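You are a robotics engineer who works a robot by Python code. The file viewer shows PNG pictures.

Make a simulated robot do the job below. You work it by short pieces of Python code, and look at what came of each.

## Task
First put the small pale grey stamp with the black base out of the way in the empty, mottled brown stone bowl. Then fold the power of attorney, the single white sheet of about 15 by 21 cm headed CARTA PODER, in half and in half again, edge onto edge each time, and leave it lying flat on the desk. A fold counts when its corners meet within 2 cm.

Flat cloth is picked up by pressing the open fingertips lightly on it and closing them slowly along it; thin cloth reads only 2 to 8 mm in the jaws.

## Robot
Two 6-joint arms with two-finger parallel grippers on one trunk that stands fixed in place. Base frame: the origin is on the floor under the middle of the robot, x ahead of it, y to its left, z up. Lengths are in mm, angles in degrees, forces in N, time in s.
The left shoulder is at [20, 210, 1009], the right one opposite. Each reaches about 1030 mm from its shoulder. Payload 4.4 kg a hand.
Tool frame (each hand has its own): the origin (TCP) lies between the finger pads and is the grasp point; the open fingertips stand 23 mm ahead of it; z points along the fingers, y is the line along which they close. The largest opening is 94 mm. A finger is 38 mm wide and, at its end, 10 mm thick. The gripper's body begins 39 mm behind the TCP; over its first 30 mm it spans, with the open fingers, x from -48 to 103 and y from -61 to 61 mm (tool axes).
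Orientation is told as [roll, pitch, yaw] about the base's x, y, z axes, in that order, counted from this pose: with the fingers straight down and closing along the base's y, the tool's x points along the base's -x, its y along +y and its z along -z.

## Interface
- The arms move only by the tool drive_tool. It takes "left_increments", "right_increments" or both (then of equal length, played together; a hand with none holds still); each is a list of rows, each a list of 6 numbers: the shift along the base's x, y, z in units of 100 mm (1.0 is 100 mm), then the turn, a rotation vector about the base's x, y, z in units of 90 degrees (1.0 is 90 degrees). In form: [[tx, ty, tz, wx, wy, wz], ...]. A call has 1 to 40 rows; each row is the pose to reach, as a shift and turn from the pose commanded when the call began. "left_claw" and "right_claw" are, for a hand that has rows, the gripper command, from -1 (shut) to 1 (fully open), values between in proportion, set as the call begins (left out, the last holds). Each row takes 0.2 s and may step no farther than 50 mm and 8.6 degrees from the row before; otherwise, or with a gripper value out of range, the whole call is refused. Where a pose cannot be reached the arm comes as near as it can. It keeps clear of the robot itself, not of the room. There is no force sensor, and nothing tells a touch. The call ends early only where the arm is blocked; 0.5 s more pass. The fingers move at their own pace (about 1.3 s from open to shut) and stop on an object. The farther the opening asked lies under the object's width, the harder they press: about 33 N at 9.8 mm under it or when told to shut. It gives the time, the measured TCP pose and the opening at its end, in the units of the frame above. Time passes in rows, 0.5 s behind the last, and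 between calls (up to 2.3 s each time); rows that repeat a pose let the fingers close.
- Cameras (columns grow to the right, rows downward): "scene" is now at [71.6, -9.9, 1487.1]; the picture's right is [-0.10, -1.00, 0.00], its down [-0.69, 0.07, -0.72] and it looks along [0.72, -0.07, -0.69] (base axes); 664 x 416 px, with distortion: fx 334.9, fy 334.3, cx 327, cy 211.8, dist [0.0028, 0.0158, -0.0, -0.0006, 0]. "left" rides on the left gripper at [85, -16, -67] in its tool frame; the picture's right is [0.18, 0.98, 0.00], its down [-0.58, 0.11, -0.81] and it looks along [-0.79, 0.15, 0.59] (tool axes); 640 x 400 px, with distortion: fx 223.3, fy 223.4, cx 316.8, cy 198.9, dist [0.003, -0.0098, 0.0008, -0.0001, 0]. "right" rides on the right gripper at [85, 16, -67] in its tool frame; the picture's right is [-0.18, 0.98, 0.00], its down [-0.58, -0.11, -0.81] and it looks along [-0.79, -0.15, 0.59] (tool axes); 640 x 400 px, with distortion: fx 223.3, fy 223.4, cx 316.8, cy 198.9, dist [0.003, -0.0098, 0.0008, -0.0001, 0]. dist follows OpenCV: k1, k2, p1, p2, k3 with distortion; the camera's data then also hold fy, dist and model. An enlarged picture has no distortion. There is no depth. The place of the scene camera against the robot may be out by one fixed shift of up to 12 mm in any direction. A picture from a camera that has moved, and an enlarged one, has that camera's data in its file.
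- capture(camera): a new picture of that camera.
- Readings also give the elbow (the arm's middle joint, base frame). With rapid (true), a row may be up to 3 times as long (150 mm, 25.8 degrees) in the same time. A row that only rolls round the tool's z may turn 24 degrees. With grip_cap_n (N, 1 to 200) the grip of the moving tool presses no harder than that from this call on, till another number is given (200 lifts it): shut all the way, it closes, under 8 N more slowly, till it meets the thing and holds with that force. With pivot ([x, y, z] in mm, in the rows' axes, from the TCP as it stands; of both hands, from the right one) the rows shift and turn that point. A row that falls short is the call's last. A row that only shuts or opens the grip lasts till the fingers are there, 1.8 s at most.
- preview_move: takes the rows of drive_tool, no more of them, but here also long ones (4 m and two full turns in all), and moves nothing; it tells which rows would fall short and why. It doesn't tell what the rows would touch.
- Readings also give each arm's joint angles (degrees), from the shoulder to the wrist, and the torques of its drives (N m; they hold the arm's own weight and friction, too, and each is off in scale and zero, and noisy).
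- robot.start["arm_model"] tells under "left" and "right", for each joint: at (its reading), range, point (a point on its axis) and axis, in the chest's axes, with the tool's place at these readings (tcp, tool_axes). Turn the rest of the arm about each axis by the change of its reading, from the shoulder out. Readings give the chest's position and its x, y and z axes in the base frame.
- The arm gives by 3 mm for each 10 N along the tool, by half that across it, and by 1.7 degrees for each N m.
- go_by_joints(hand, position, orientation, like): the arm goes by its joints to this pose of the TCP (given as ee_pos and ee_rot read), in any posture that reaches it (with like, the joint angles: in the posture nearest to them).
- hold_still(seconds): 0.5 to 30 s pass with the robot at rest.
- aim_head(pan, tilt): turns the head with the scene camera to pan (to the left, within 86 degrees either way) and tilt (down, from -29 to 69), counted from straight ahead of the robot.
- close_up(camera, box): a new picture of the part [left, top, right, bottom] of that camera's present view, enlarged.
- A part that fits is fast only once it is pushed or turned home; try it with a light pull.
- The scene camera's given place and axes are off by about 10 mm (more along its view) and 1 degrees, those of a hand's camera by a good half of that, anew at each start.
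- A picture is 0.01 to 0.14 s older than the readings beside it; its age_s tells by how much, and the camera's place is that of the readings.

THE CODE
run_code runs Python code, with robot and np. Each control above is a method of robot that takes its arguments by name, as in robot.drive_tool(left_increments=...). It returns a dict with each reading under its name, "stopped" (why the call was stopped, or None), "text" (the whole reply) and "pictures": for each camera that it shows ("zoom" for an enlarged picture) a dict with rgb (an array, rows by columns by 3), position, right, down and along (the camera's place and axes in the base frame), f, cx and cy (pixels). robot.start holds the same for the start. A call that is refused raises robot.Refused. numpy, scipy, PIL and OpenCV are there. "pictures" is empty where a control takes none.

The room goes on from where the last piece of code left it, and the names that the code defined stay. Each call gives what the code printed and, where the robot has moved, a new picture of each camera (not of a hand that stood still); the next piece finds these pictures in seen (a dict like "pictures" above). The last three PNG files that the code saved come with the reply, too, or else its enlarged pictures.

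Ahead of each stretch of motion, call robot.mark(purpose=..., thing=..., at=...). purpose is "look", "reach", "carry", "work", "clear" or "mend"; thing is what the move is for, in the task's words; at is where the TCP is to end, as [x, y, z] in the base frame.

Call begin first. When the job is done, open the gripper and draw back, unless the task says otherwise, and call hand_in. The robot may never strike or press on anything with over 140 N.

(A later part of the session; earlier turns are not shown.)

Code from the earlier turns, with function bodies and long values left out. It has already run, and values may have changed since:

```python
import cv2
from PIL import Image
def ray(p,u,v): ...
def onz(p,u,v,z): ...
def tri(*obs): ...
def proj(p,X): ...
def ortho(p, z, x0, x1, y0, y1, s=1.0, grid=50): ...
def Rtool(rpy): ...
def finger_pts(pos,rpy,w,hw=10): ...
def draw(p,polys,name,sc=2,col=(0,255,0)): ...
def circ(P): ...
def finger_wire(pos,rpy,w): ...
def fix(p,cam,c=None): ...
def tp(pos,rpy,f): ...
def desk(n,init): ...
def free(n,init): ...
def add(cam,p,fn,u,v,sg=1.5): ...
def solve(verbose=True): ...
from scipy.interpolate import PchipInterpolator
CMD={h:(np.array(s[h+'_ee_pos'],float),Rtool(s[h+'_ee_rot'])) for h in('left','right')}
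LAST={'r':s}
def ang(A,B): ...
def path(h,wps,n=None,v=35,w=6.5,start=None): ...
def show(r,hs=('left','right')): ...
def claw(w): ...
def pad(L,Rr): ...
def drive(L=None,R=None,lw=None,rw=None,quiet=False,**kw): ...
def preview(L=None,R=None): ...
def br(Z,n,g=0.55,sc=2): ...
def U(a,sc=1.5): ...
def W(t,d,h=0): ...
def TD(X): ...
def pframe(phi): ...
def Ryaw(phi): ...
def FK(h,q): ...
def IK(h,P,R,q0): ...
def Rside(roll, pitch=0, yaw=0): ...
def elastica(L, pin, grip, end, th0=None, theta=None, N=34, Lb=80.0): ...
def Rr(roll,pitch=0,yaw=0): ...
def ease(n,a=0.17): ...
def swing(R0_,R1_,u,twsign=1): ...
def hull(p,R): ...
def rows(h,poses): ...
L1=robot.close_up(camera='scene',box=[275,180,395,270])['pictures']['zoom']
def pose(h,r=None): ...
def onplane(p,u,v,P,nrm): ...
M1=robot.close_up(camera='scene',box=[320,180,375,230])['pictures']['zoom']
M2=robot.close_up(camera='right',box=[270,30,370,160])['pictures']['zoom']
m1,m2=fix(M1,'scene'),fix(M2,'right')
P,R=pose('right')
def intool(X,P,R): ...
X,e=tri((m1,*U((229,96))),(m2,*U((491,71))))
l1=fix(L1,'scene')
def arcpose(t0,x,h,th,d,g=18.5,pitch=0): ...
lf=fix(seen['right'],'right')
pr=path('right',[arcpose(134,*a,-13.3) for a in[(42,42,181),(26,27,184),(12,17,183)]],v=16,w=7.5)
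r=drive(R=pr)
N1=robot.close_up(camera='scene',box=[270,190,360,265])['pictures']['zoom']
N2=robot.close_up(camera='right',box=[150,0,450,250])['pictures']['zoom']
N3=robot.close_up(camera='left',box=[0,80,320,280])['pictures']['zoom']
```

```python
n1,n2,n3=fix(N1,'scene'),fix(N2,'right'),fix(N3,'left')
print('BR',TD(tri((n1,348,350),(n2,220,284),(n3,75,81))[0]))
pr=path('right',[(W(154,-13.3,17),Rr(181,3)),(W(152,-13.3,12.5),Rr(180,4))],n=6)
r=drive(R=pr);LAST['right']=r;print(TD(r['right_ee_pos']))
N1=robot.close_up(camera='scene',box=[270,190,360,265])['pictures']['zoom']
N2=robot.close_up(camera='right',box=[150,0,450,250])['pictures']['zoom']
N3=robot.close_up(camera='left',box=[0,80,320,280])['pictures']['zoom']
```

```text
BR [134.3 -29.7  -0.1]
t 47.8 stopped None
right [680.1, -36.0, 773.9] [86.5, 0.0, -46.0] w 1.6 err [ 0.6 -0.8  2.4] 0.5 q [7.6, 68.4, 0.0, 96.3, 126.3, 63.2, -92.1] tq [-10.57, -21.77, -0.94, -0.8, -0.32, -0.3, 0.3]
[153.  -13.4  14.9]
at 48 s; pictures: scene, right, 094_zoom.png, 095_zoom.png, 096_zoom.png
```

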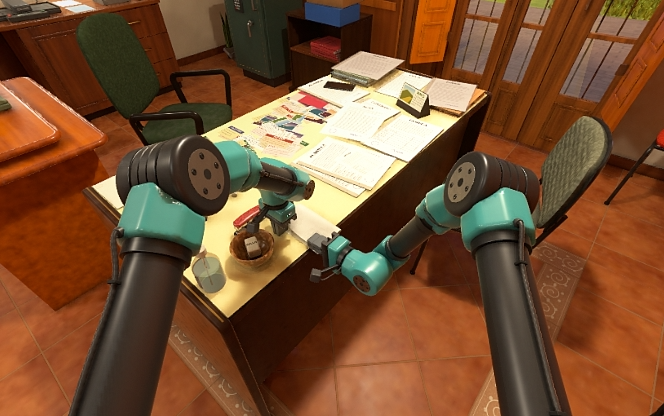

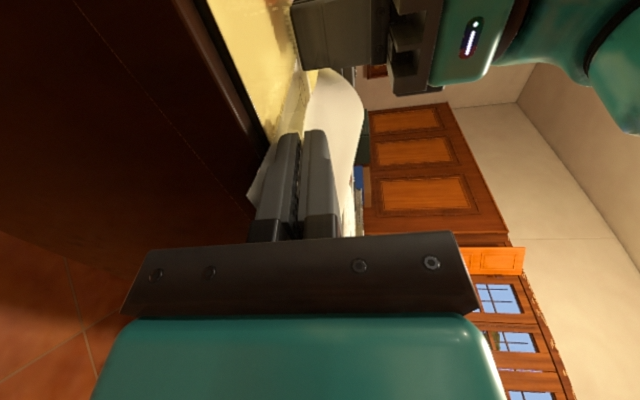

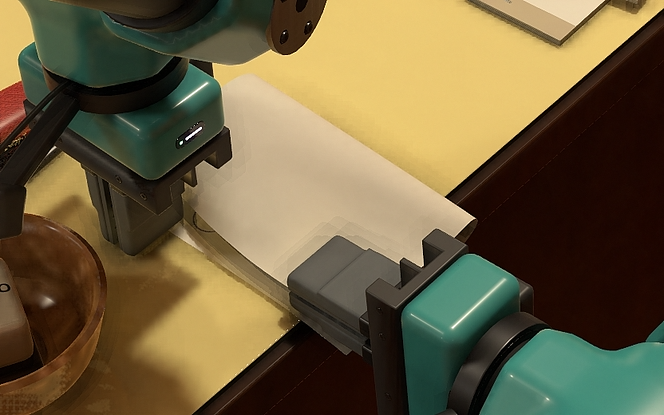

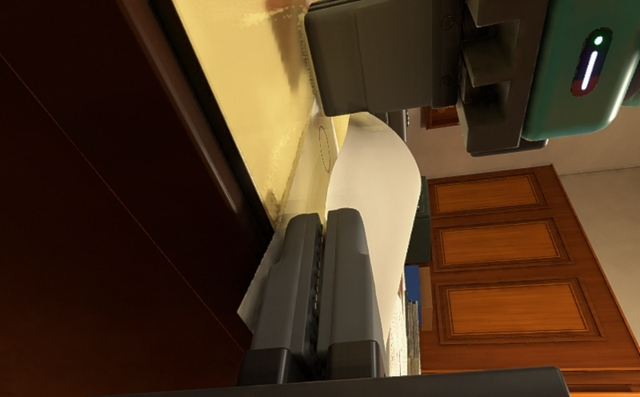

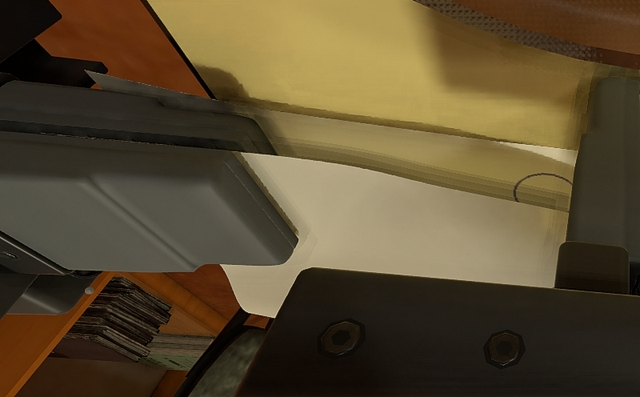

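```python
robot.mark(purpose='reach',thing='the arch of the first fold, to crease it',at=[float(x) for x in W(220,62,23+50)])
r=drive(L=path('left',[(W(122,105,31),Ryaw(90)),(W(114,104,45),Ryaw(90)),(W(125,98,75),Ryaw(90)),(W(170,80,84),Ryaw(90)),(W(218,62,76),Ryaw(90))],v=22),lw=3);LAST['left']=r
N1=robot.close_up(camera='scene',box=[270,190,360,265])['pictures']['zoom']
N2=robot.close_up(camera='right',box=[150,0,450,250])['pictures']['zoom']
```

```text
t 50.2 stopped None
left [779.1, -30.0, 836.8] [0.0, -0.1, -46.0] w 2.9 err [-0.4  0.2  1.8] 0.1 q [-21.3, 72.6, 0.0, 56.1, -21.5, 60.6, -12.6] tq [-16.75, -42.46, -1.9, -12.59, -0.91, -0.16, 0.01]
at 50 s; pictures: scene, left, 099_zoom.png, 100_zoom.png
```

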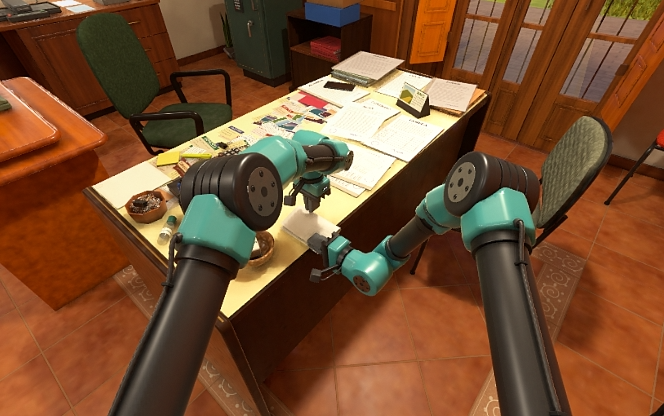

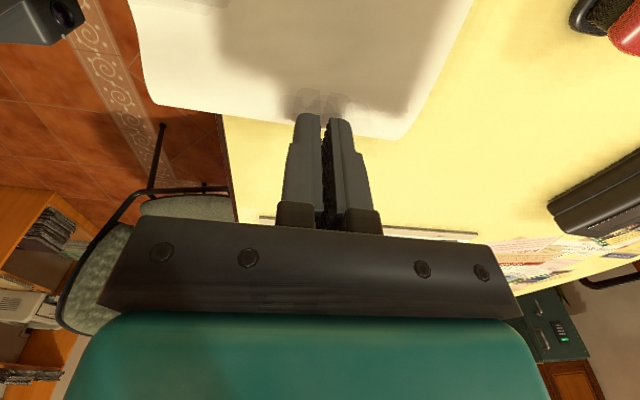

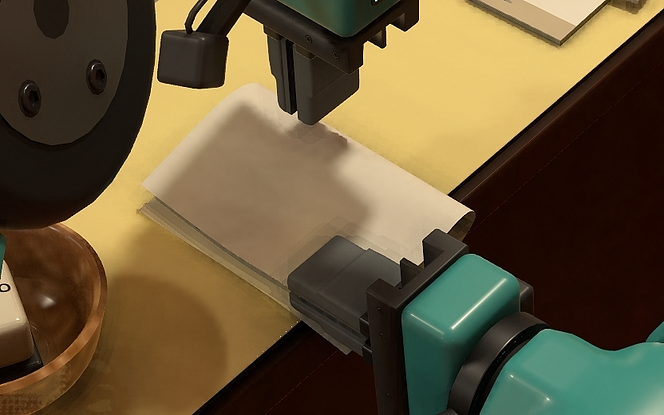

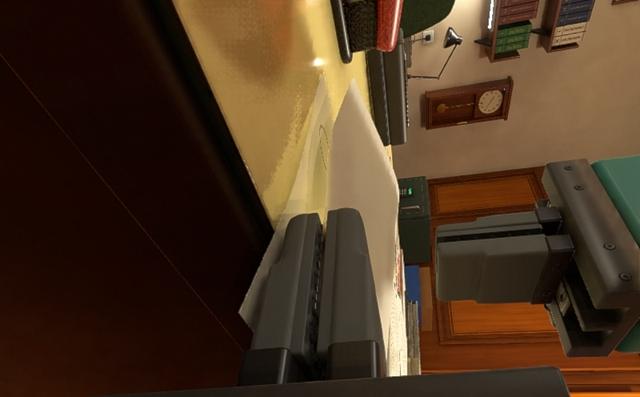

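```python
n1,n2=fix(N1,'scene'),fix(N2,'right')
print('top far',TD(tri((n1,142,185),(n2,353,77))[0]),'bottom far',TD(tri((n1,137,210),(n2,326,76))[0]))
robot.mark(purpose='work',thing='crease the first fold of the power of attorney',at=[float(x) for x in W(230,60,25)])
r=drive(L=path('left',[(W(221,60,23+38),Ryaw(90)),(W(227,60,23+20),Ryaw(90)),(W(230,60,23+8),Ryaw(90))],n=9),lw=50);LAST['left']=r
N1=robot.close_up(camera='scene',box=[270,190,360,265])['pictures']['zoom']
N2=robot.close_up(camera='right',box=[150,0,450,250])['pictures']['zoom']
```

```text
top far [138.3 118.6  14.6] bottom far [133.9 118.    0.9]
t 52.2 stopped None
left [785.7, -40.4, 791.2] [0.0, -0.1, -46.0] w 50.2 err [-0.7 -0.2  1.2] 0.1 q [-20.8, 77.6, 0.0, 52.0, -21.8, 59.6, -12.6] tq [-15.83, -41.57, -1.81, -12.13, -0.99, -0.22, 0.17]
at 52 s; pictures: scene, left, 103_zoom.png, 104_zoom.png
```

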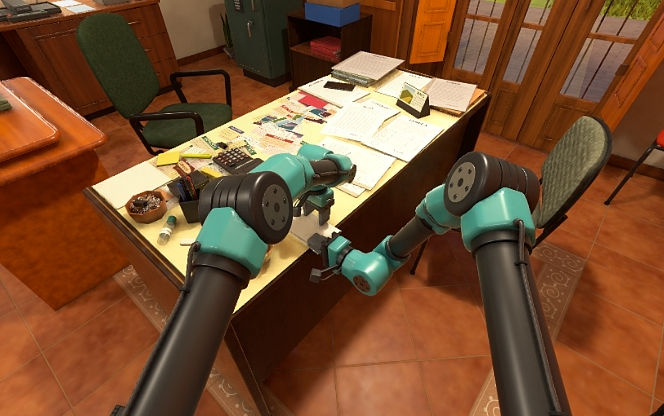

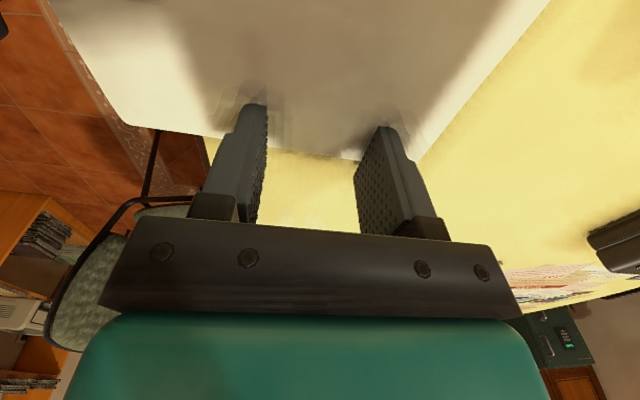

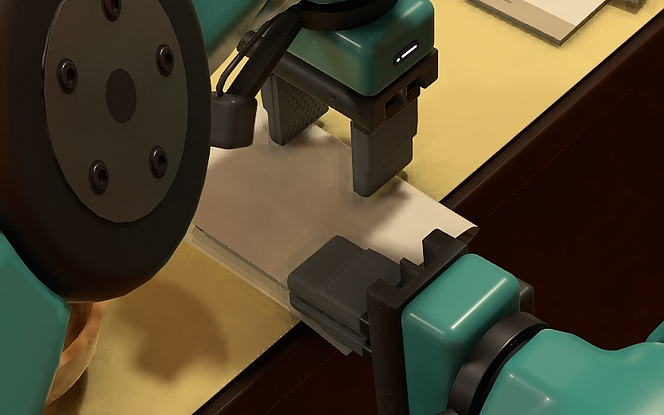

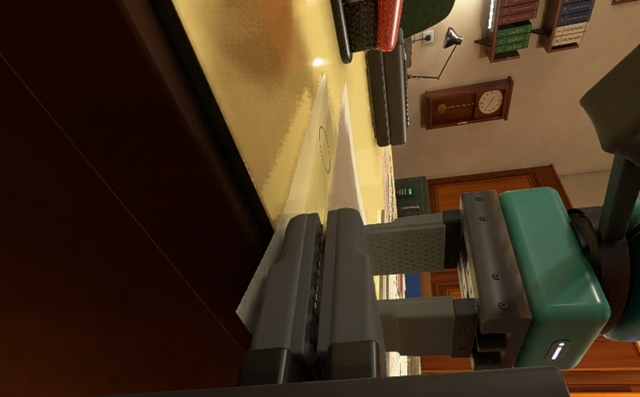

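```python
lf=fix(seen['left'],'left')
print([TD(onz(lf,*a,765)) for a in[(122,124),(200,136),(280,150),(345,158),(418,162)]])
r=drive(L=path('left',[(W(230,60,19.5),Ryaw(90))],n=5));LAST['left']=r;print(TD(r['left_ee_pos']))
N1=robot.close_up(camera='left',box=[80,60,460,200])['pictures']['zoom']
N2=robot.close_up(camera='right',box=[230,20,430,250])['pictures']['zoom']
```

```text
[array([236.8, -33.8,   6. ]), array([237.1,   1. ,   6. ]), array([238.5,  40.6,   6. ]), array([237.2,  76.2,   6. ]), array([232.1, 117.6,   6. ])]
t 53.4 stopped None
left [785.5, -41.2, 784.2] [0.1, -0.1, -45.9] w 50.4 err [-0.9 -1.   5.7] 0.1 q [-20.6, 78.1, 0.0, 51.9, -22.0, 59.1, -12.4] tq [-13.69, -35.09, -0.25, -9.46, -0.6, -0.86, -0.09]
[230.   58.7  25.2]
at 53 s; pictures: scene, left, 107_zoom.png, 108_zoom.png
```

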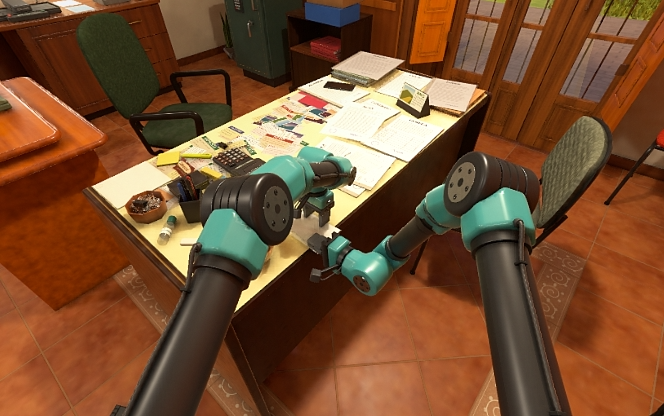

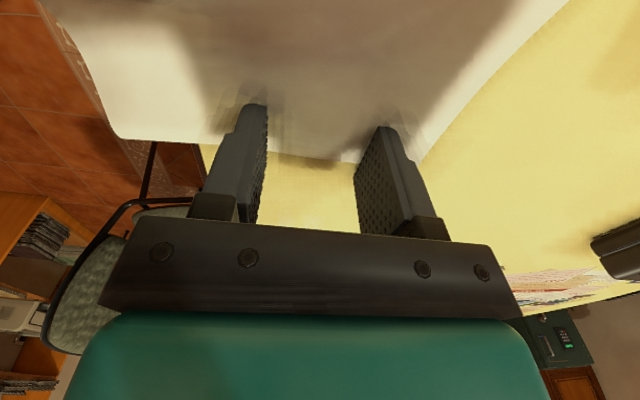

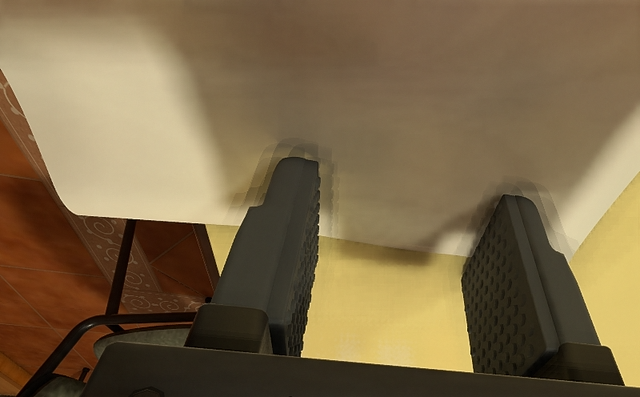

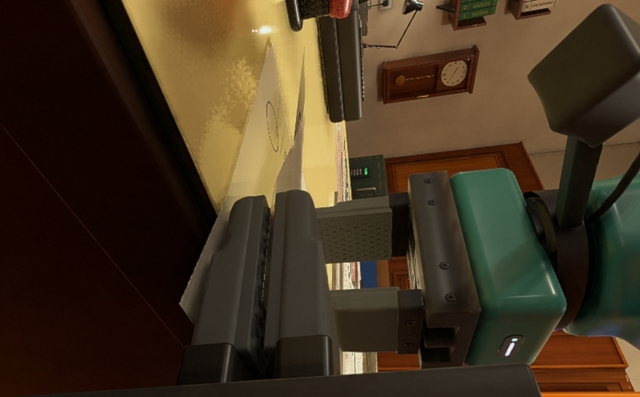

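```python
lf=fix(seen['left'],'left')
print([TD(onz(lf,*a,761.5)) for a in[(122,138),(200,144),(280,153),(345,162),(418,165)]])
r=drive(L=path('left',[(W(230,61,38),Ryaw(90)),(W(230,72,46),Ryaw(90)),(W(230,84,42),Ryaw(90))],n=6));LAST['left']=r
N1=robot.close_up(camera='left',box=[60,20,460,220])['pictures']['zoom']
N2=robot.close_up(camera='right',box=[230,20,430,250])['pictures']['zoom']
N3=robot.close_up(camera='scene',box=[270,190,360,265])['pictures']['zoom']
```

```text
[array([243.2, -35.7,   2.5]), array([239.9,   1. ,   2.5]), array([238.1,  40.9,   2.5]), array([237.7,  76.5,   2.5]), array([231.9, 117.4,   2.5])]
t 55.0 stopped None
left [802.1, -22.5, 802.5] [0.0, -0.3, -46.0] w 50.6 err [-1.6  1.   1.5] 0.3 q [-19.5, 78.5, 0.0, 46.9, -21.2, 63.1, -15.4] tq [-16.47, -43.36, -1.02, -11.04, -1.22, -0.16, 0.08]
at 55 s; pictures: scene, left, 111_zoom.png, 112_zoom.png, 113_zoom.png
```

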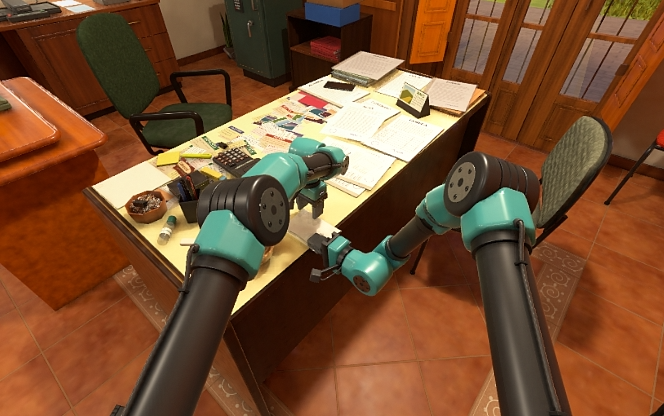

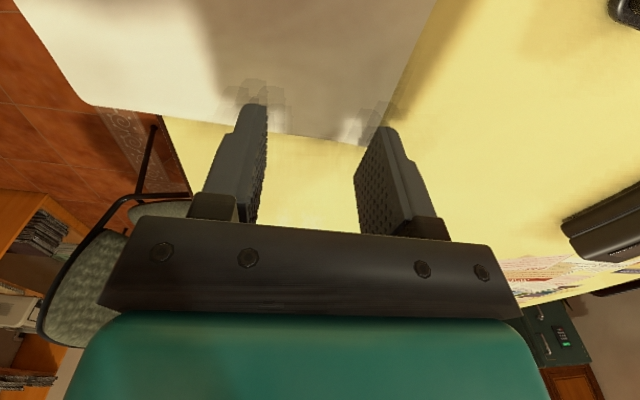

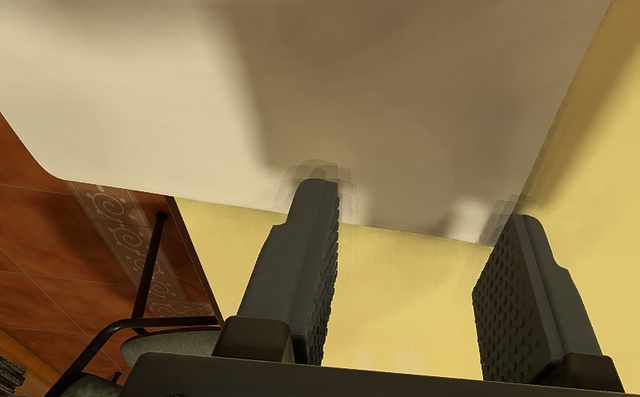

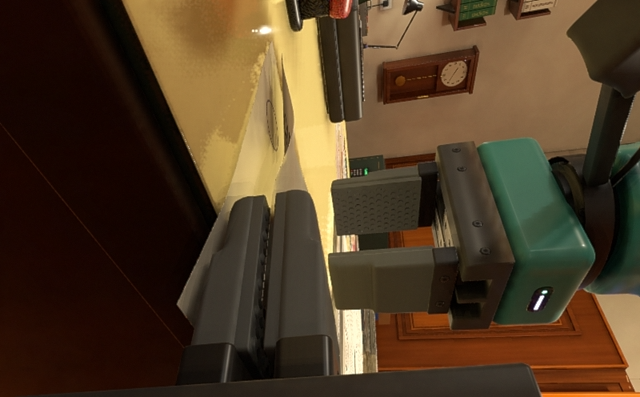

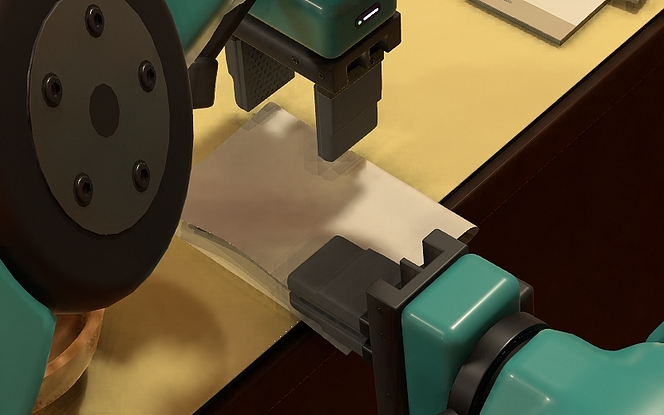

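```python
r=drive(L=path('left',[(W(229,83,19.5),Ryaw(90))],n=5));print(TD(r['left_ee_pos']))
r=drive(L=path('left',[(W(229,80,38),Ryaw(90)),(W(230,58,46),Ryaw(90)),(W(231,38,39),Ryaw(90)),(W(231,36,19.5),Ryaw(90))],n=11));LAST['left']=r;print(TD(r['left_ee_pos']))
N1=robot.close_up(camera='left',box=[130,20,530,220])['pictures']['zoom']
N2=robot.close_up(camera='right',box=[230,20,430,250])['pictures']['zoom']
N3=robot.close_up(camera='scene',box=[270,190,360,265])['pictures']['zoom']
```

```text
t 56.2 stopped None
left [801.9, -23.6, 784.2] [0.0, -0.2, -46.0] w 50.6 err [-0.3 -0.1  5.7] 0.2 q [-19.2, 79.7, 0.0, 47.0, -21.5, 61.8, -15.2] tq [-14.25, -34.16, -1.45, -9.66, -0.53, -0.85, 0.06]
[228.8  82.7  25.2]
t 58.6 stopped None
left [769.2, -57.1, 784.1] [0.0, -0.2, -46.0] w 50.6 err [-0.7  0.6  5.6] 0.2 q [-22.1, 77.0, 0.0, 55.8, -22.2, 57.0, -10.1] tq [-13.42, -33.99, -2.52, -10.69, -0.26, -0.47, -0.05]
[230.1  35.9  25.1]
at 59 s; pictures: scene, left, 117_zoom.png, 118_zoom.png, 119_zoom.png
```

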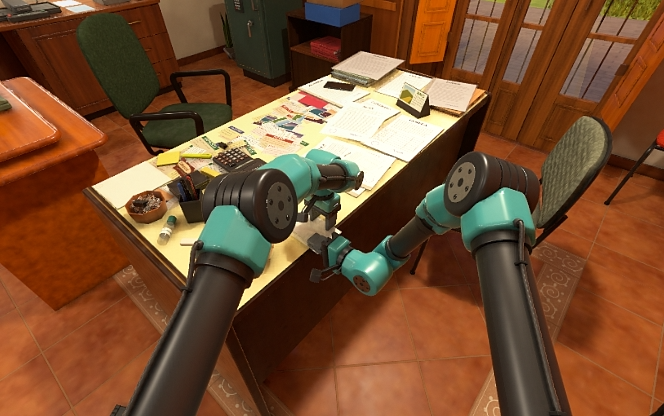

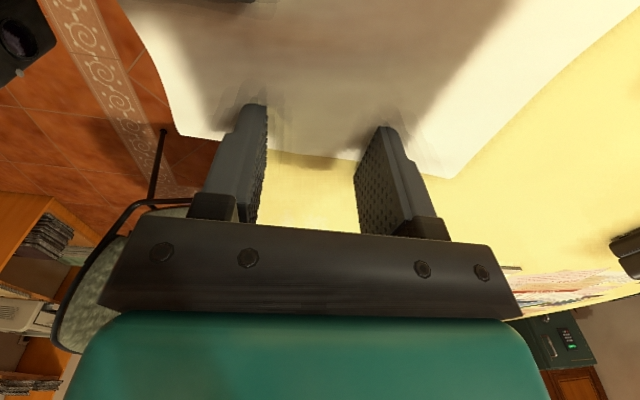

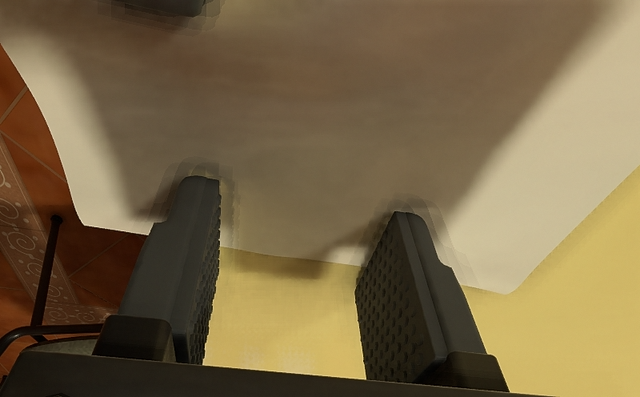

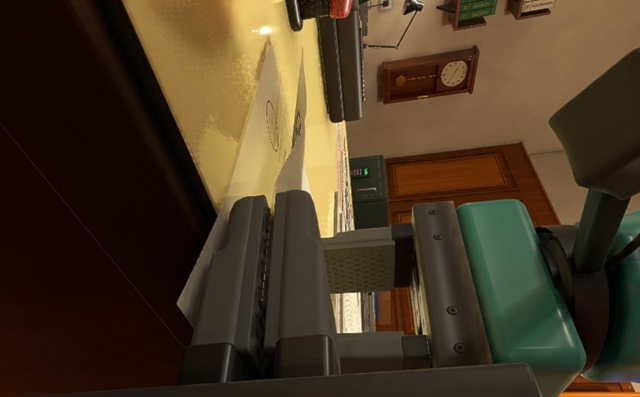

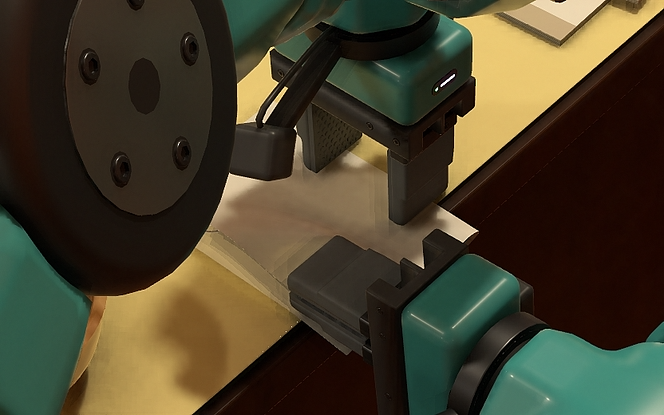

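```python
robot.mark(purpose='clear',thing='the turned-over corner of the power of attorney',at=[float(x) for x in W(156,-85,20)])
r=drive(R=path('right',[(W(152,-13.3,19.5),Rr(180,2))],n=2),L=path('left',[(W(231,36,21.3),Ryaw(90))],n=2),quiet=True)
r=drive(R=[CMD['right']],rw=10,quiet=True)
r=drive(R=path('right',[(W(152,-55,19.5),Rr(180,0)),(W(158,-88,22),Rr(178,0))],v=16));LAST['right']=r
N2=robot.close_up(camera='right',box=[180,0,430,200])['pictures']['zoom']
N3=robot.close_up(camera='scene',box=[270,190,360,265])['pictures']['zoom']
```

```text
t 61.8 stopped None
right [629.4, -92.0, 782.3] [90.0, 1.8, -45.9] w 9.4 err [-0.6 -0.5  1.3] 0.2 q [14.0, 65.5, 0.0, 104.3, 120.9, 70.8, -93.8] tq [-11.23, -25.35, -1.12, -1.79, 0.19, 1.01, 0.36]
at 62 s; pictures: scene, right, 124_zoom.png, 125_zoom.png
```

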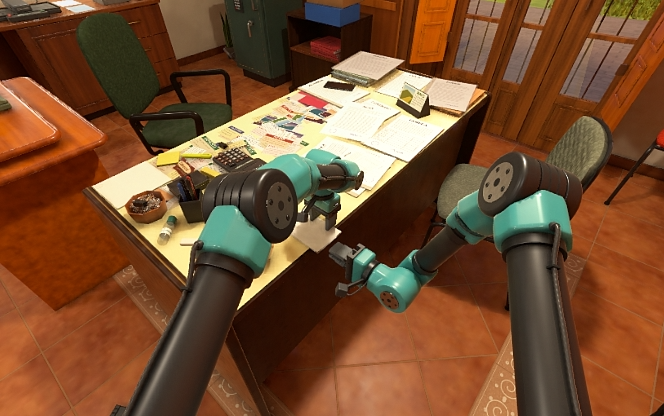

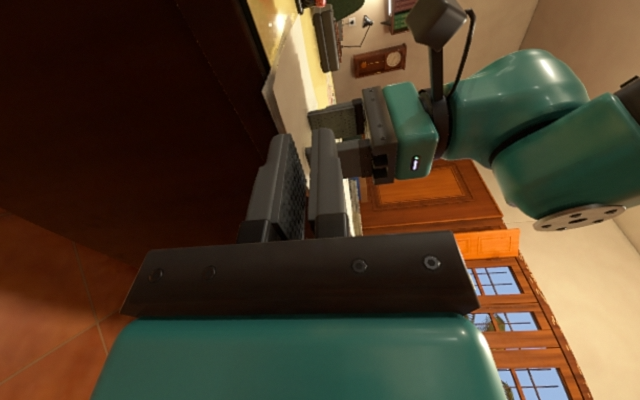

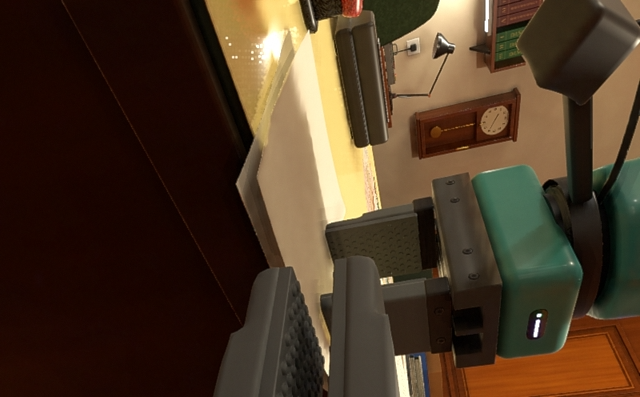

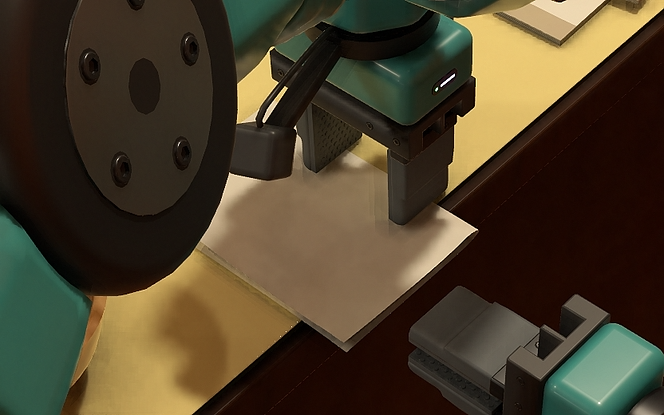

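```python
n2,n3=fix(N2,'right'),fix(N3,'scene')
print('top',TD(tri((n3,343,343),(n2,257,177))[0]),'bottom',TD(tri((n3,347,352),(n2,236,183))[0]),'crease end',TD(onz(n3,479,231,762)))
pl=path('left',[(W(234,52,21.3),Ryaw(50)),(W(238,65.5,21.3),Ryaw(0))],n=17)
e=ease(26,0.1);pp=PchipInterpolator([0,.25,.7,1],np.array([CMD['right'][0],W(190,-106,20),W(282,-102,10),W(294,-70,5)]))(e)
pr=[(p,Rr(178*(1-u))) for p,u in zip(pp,e)]
preview(L=pl,R=pr)
robot.mark(purpose='work',thing='turn the once-folded power of attorney for the second fold',at=[float(x) for x in W(238,65.5,21.3)])
r=drive(L=pl,R=pr,rw=40);LAST['left']=LAST['right']=r
N2=robot.close_up(camera='right',box=[200,60,440,240])['pictures']['zoom']
N3=robot.close_up(camera='scene',box=[280,185,380,265])['pictures']['zoom']
```

```text
top [132.7 -28.6   5.2] bottom [132.8 -30.5  -0.8] crease end [236.1 -31.7   3. ]
every row is in reach
t 67.2 stopped None
left [795.9, -41.0, 785.2] [0.1, 0.0, 43.8] w 50.5 err [-0.   1.2  4.9] 0.3 q [-20.5, 80.1, 0.0, 47.0, -21.4, 61.8, 76.0] tq [-14.93, -38.5, -1.25, -10.9, -0.46, -0.4, 0.02]
right [737.2, -177.4, 762.8] [-90.1, 0.1, 134.2] w 40.0 err [-0.4 -0.7 -1.2] 0.2 q [18.2, 68.5, 0.0, 81.3, 109.1, 63.5, 104.6] tq [-11.94, -27.98, -1.86, -5.08, 1.06, 1.17, 0.13]
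at 67 s; pictures: scene, right, left, 129_zoom.png, 130_zoom.png
```

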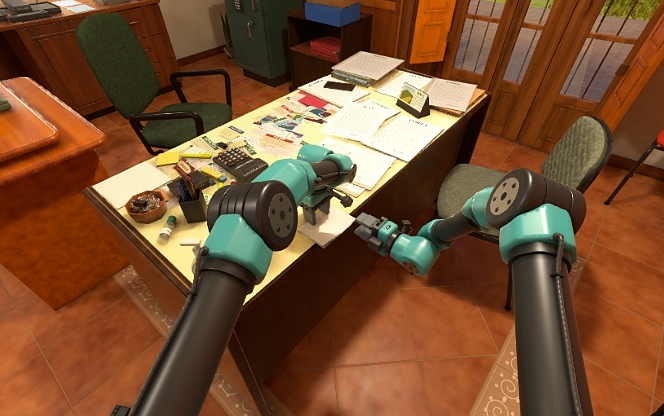

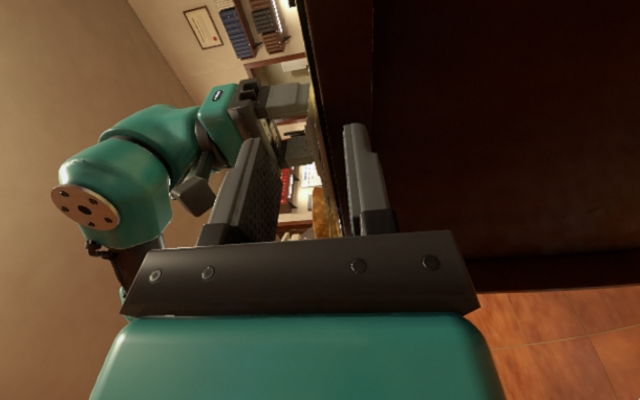

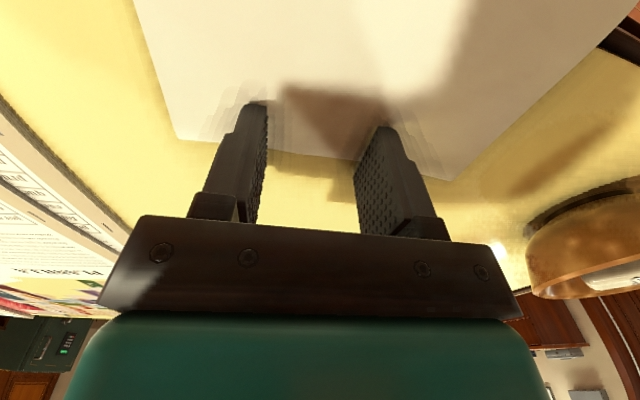

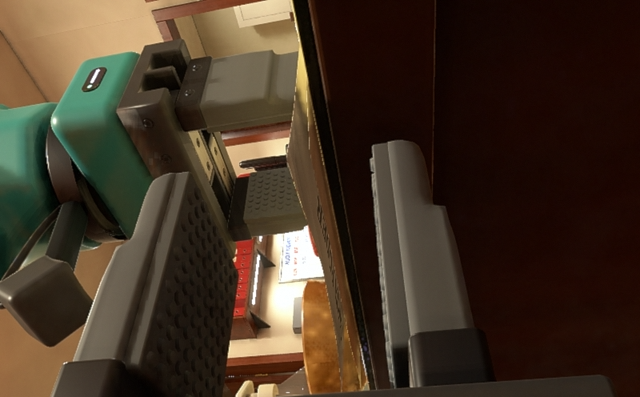

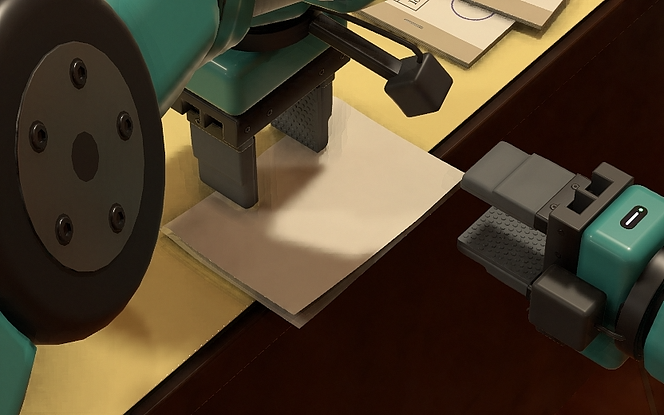

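```python
n2,n3,lf=fix(N2,'right'),fix(N3,'scene'),fix(seen['left'],'left')
print('near-left bottom',TD(onz(n3,299,328,759.5)),'top',[TD(onz(n3,296,315,z)) for z in(765,768)])
print('far-left',TD(onz(n3,161,229,763)),TD(onz(lf,450,179,763)),TD(tri((n3,161,229),(lf,450,179))[0]))
print('far-right',TD(onz(lf,178,139,762)))
print('near edge bottom',[TD(onz(n3,*a,759.5)) for a in[(360,274),(420,220),(460,184)]])
print('near-right top',TD(tri((n3,467,173),(n2,288,150))[0]))
print('left edge',[TD(onz(n3,*a,759.5)) for a in[(190,252),(250,293)]],'right edge',[TD(onz(lf,*a,764)) for a in[(150,60),(135,5)]])
```

```text
near-left bottom [157.7 -30.9   0.5] top [array([160. , -26.9,   6. ]), array([158.1, -28.7,   9. ])]
far-left [160.2  73.6   4. ] [157.8  72.    4. ] [159.   71.7   5.5]
far-right [303.4  72.2   3. ]
near edge bottom [array([208.2, -31.4,   0.5]), array([261.5, -31.3,   0.5]), array([298.9, -31.3,   0.5])]
near-right top [304.7 -31.8   5.7]
left edge [array([160.2,  51.4,   0.5]), array([159.2,   5.6,   0.5])] right edge [array([302. ,  35.9,   5. ]), array([300.9,  20.2,   5. ])]
at 67 s; pictures: none, as the robot has not moved
```

```python
robot.mark(purpose='reach',thing='the corners of the folded power of attorney: left pins one, right takes the opposite one',at=[float(x) for x in W(291.5,-13,31)])
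r=drive(L=path('left',[(W(238,65.5,40),Ryaw(0))],n=3),quiet=True)
pl=path('left',[(W(200,65,50),Ryaw(40)),(W(153,64,45),Ryaw(86)),(W(148.5,63.5,36),Ryaw(90)),(W(148.5,63.5,21.5),Ryaw(90))],v=20,w=7.5)
pr=path('right',[(W(293,-44,5),Rr(0))],n=len(pl));print(len(pl))
r=drive(L=pl,R=pr,lw=3,rw=28);LAST['left']=LAST['right']=r
N1=robot.close_up(camera='left',box=[60,60,400,260])['pictures']['zoom']
N2=robot.close_up(camera='right',box=[200,60,440,240])['pictures']['zoom']
N3=robot.close_up(camera='scene',box=[280,185,380,265])['pictures']['zoom']
```

```text
17
t 71.8 stopped None
left [732.0, 20.9, 783.4] [-0.1, -0.4, -46.0] w 2.5 err [-0.2  0.2  2.9] 0.4 q [-17.6, 67.1, 0.0, 76.2, -26.6, 45.8, -8.1] tq [-13.16, -35.67, -1.65, -9.01, -0.52, -0.28, 0.06]
right [755.2, -158.9, 765.6] [-89.9, -0.2, 134.2] w 28.1 err [-0.4 -1.   1.6] 0.2 q [16.2, 69.7, 0.0, 78.5, 110.1, 61.7, 106.2] tq [-12.43, -28.54, -1.62, -5.33, 0.97, 1.17, 0.14]
at 72 s; pictures: scene, right, left, 134_zoom.png, 135_zoom.png, 136_zoom.png
```

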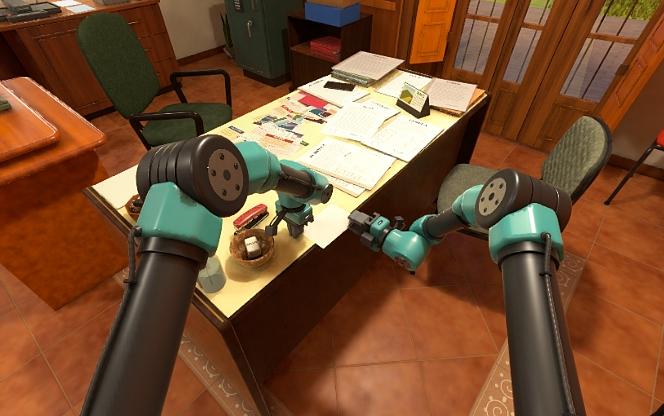

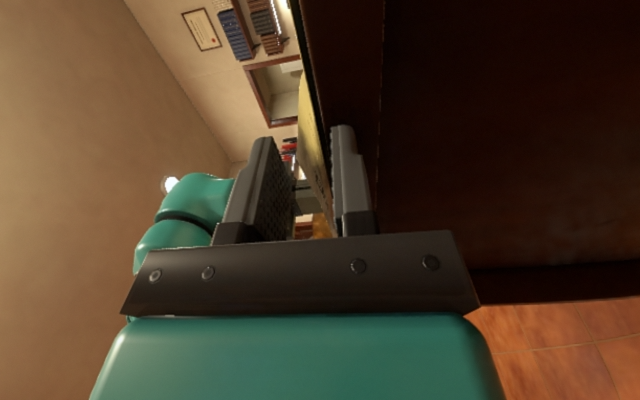

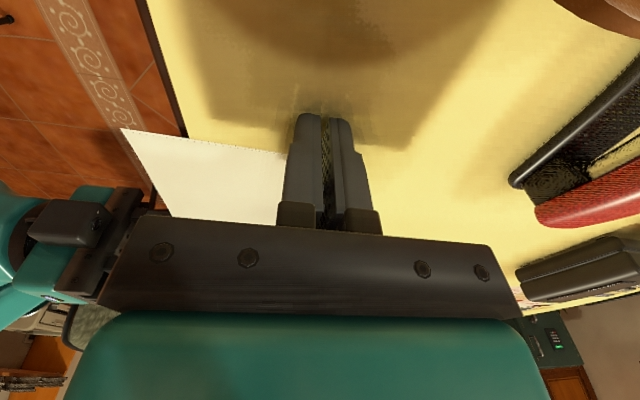

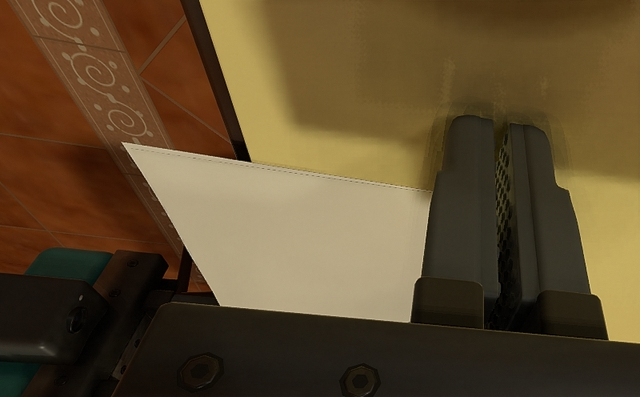

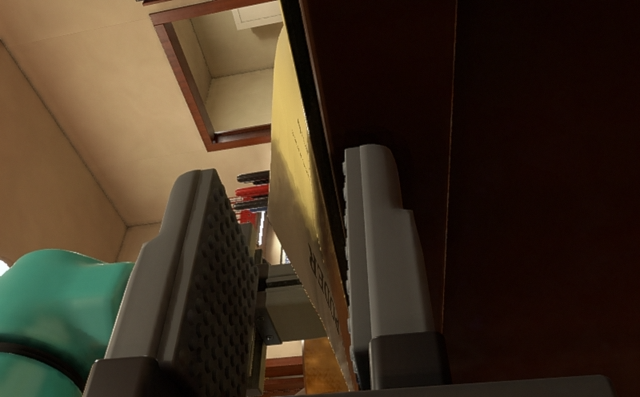

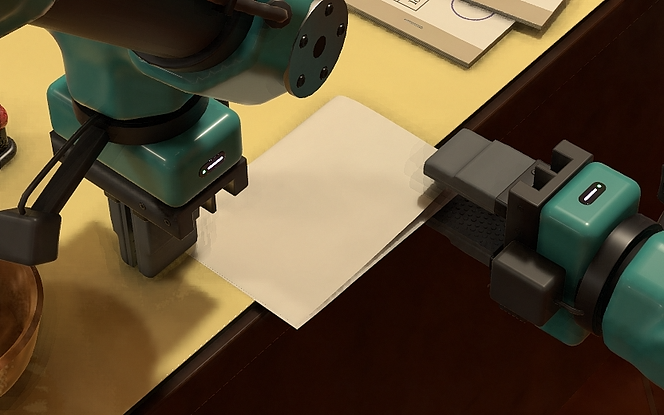

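```python
n1=fix(N1,'left');print([TD(onz(n1,*a,760)) for a in[(122,142),(250,162),(430,190)]])
pr=path('right',[(W(293,-37,13),Rr(4)),(W(292,-33,23),Rr(10)),(W(291.5,-25,27),Rr(14)),(W(291.5,-13,27),Rr(15))],v=9)
r=drive(R=pr,rw=17,quiet=True)
r=drive(R=[CMD['right']],rw=0);LAST['right']=r
N1=robot.close_up(camera='left',box=[60,60,400,260])['pictures']['zoom']
M2=robot.close_up(camera='right',box=[230,30,390,230])['pictures']['zoom']
M1=robot.close_up(camera='scene',box=[295,185,375,255])['pictures']['zoom']
```

```text
[array([155. , -30.6,   1. ]), array([155.2,  -0.5,   1. ]), array([155.6,  47.4,   1. ])]
t 74.4 stopped None
right [777.6, -134.6, 786.2] [-89.8, 15.1, 134.2] w 1.6 err [0.8 0.6 0.2] 0.2 q [13.3, 69.3, 0.0, 76.1, 111.5, 59.4, 93.1] tq [-12.54, -28.67, -1.55, -6.51, 0.95, 1.14, 0.16]
at 74 s; pictures: scene, right, 140_zoom.png, 141_zoom.png, 142_zoom.png
```

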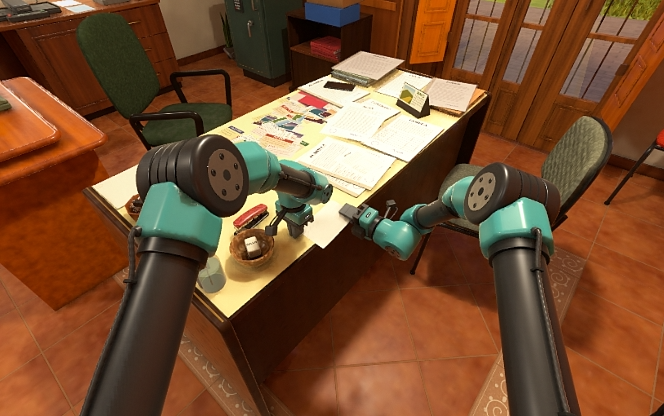

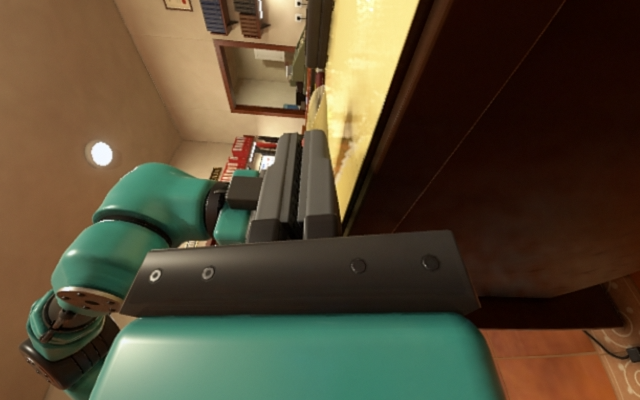

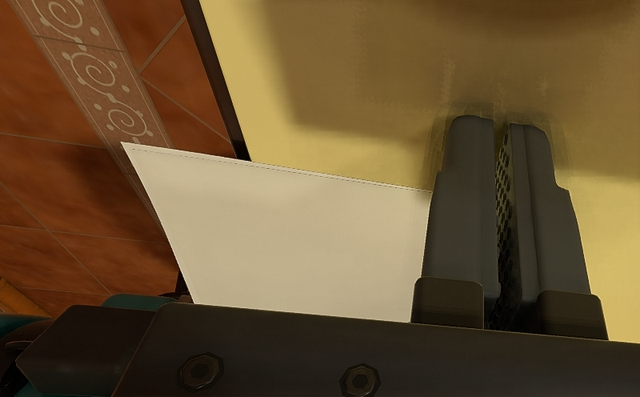

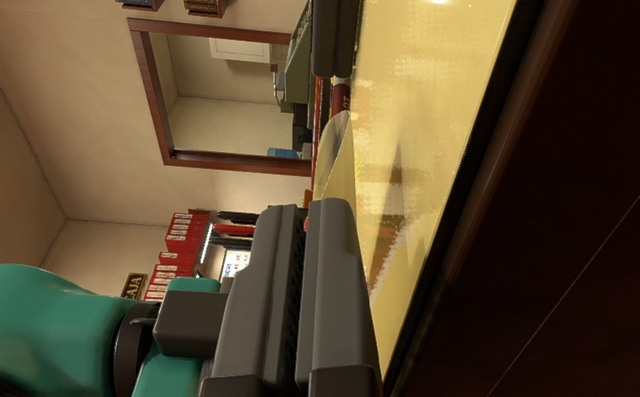

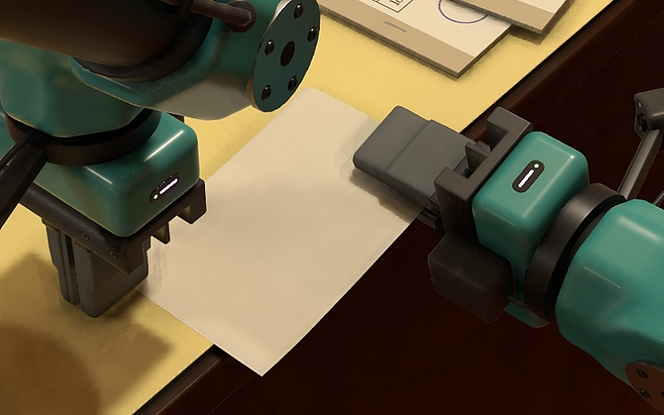

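```python
m1=fix(M1,'scene');P,R=pose('right')
print('end edge',[intool(onplane(m1,*a,P,R[:,1]),P,R) for a in[(378,121),(345,103),(314,88)]])
print('near edge',[intool(onplane(m1,*a,P,R[:,1]),P,R) for a in[(414,218),(385,250)]])
print('fixed corner',TD(onz(m1,262,376,760)),TD(tri((m1,262,376),(fix(N1,'left'),120,142))[0]),'edge',TD(onz(m1,150,299,760)))
im=np.full((420,760,3),255,'u1');th=None
for e_,tt in[((143,30),None),((132,52),None),((114,70),None),((90,79),None),((66,73),None),((47,57),None),((33,42),None),((20,27),185),((10,14),180)]:
    th,x,z,rm=elastica(147,11,28,np.array(e_),th,tt);print(e_,round(np.degrees(th[-1])),round(rm,1),round(x.max()),round(z.max()))
    cv2.polylines(im,[np.c_[60+4*x,400-4*z].astype(np.int32)],False,(0,0,0) if tt is None else (255,0,0),1,cv2.LINE_AA)
cv2.rectangle(im,(0,0),(60+4*41,400-4*62),(0,0,255));cv2.rectangle(im,(0,400-4*62),(60+44,400),(0,0,255))
Image.fromarray(im).save('a.png')
```

```text
end edge [array([11.4,  0. , 29.7]), array([11.3, -0. , 51.3]), array([10.3, -0. , 71.1])]
near edge [array([-25.3,  -0. , -21.1]), array([-47.6,  -0. , -20.3])]
fixed corner [156.1 -30.9   1. ] [155.5 -31.2   1.1] edge [157.8  42.2   1. ]
(143, 30) 19 207.4 143 30
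(132, 52) 41 119.6 132 52
(114, 70) 63 69.7 114 70
(90, 79) 90 44.4 90 79
(66, 73) 119 28.2 84 73
(47, 57) 150 20.1 83 57
(33, 42) 176 17.4 79 42
(20, 27) 185 12.7 76 30
(10, 14) 180 9.1 72 21
at 74 s; pictures: a.png
```

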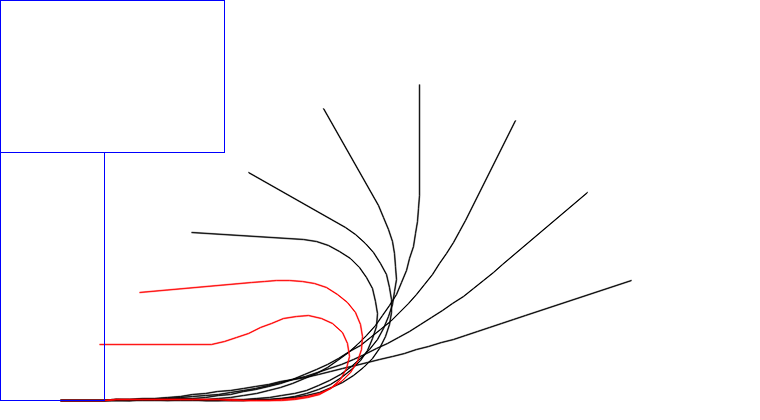

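```python
t0=156.5
robot.mark(purpose='work',thing='second fold of the power of attorney',at=[float(x) for x in W(t0+8+11.3,-12.3,14)])
pr=path('right',[arcpose(t0,*a,-12.5,g=11.3) for a in[(132,52,41),(114,69,63),(90,77,90),(68,70,119),(52,54,150),(36,38,174),(20,23,181)]],v=16,w=7.3)
print(len(pr));preview(R=pr)
r=drive(R=pr);LAST['right']=r
N1=robot.close_up(camera='scene',box=[280,195,360,260])['pictures']['zoom']
N2=robot.close_up(camera='right',box=[200,20,440,240])['pictures']['zoom']
N3=robot.close_up(camera='left',box=[60,80,340,255])['pictures']['zoom']
```

```text
29
every row is in reach
t 80.5 stopped None
right [705.7, -60.0, 783.3] [90.1, -0.9, -46.0] w 1.6 err [0.7 0.4 0.1] 0.2 q [9.3, 68.5, 0.0, 91.5, 122.6, 64.6, -88.4] tq [-12.53, -27.33, -1.85, -4.36, 0.56, 1.12, 0.24]
at 81 s; pictures: scene, right, 146_zoom.png, 147_zoom.png, 148_zoom.png
```

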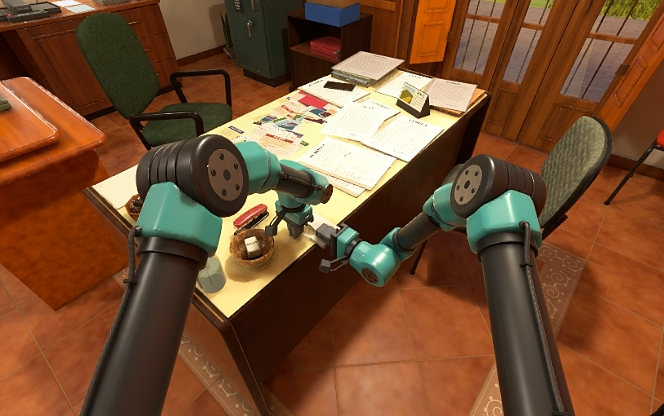

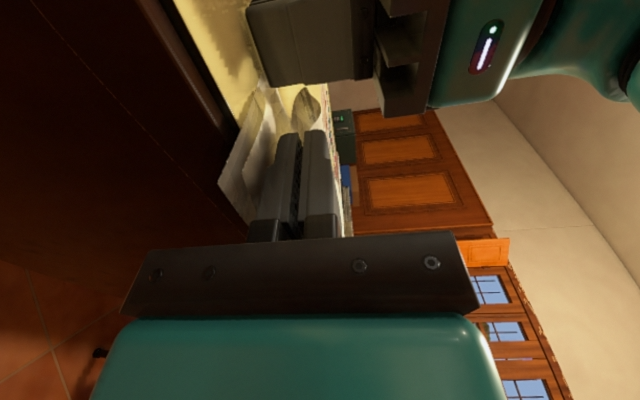

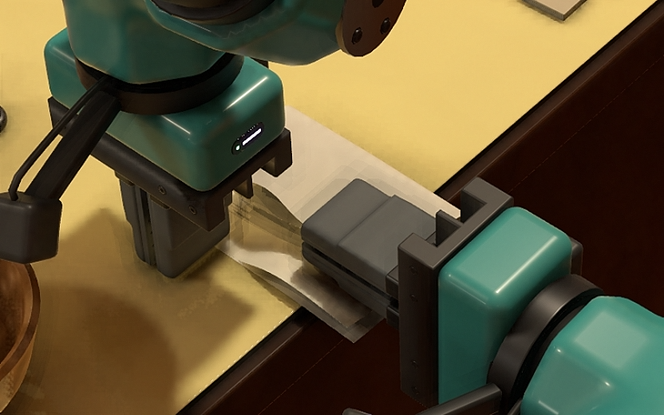

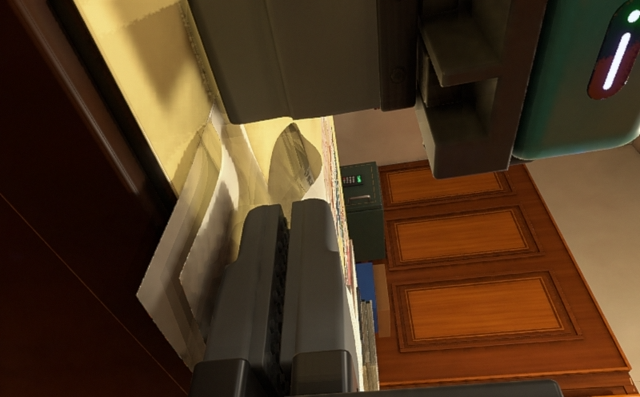

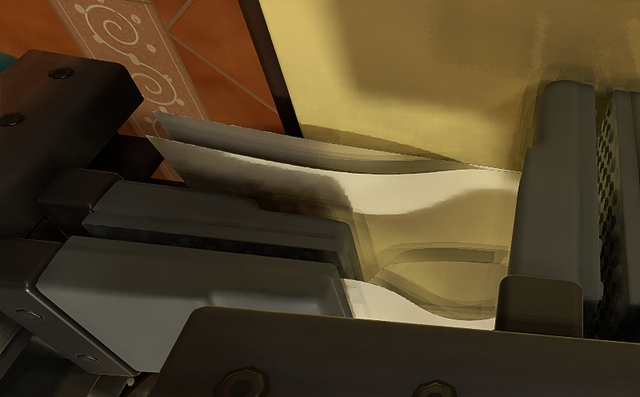

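```python
n1,n2,n3=fix(N1,'scene'),fix(N2,'right'),fix(N3,'left')
print('outer fixed',TD(tri((n1,354,343),(n2,136,294),(n3,153,110))[0]),'inner fixed',TD(tri((n2,179,278),(n3,146,136))[0]))
pr=path('right',[(W(178,-12.3,22),Rr(181,2)),(W(175,-12.3,13),Rr(180,4))],n=7)
r=drive(R=pr);LAST['right']=r;print(TD(r['right_ee_pos']))
N1=robot.close_up(camera='scene',box=[280,195,360,260])['pictures']['zoom']
N2=robot.close_up(camera='right',box=[200,20,440,240])['pictures']['zoom']
N3=robot.close_up(camera='left',box=[60,80,340,255])['pictures']['zoom']
```

```text
outer fixed [156.  -30.8  -1.1] inner fixed [155.  -27.9   7.3]
t 82.1 stopped None
right [697.1, -51.6, 774.3] [86.6, -0.3, -46.1] w 1.6 err [ 0.9 -0.5  2.3] 0.7 q [8.6, 68.3, 0.0, 93.2, 123.9, 61.7, -89.3] tq [-11.38, -23.0, -1.34, -1.58, -0.61, 0.02, 0.32]
[176.  -12.   15.3]
at 82 s; pictures: scene, right, 151_zoom.png, 152_zoom.png, 153_zoom.png
```

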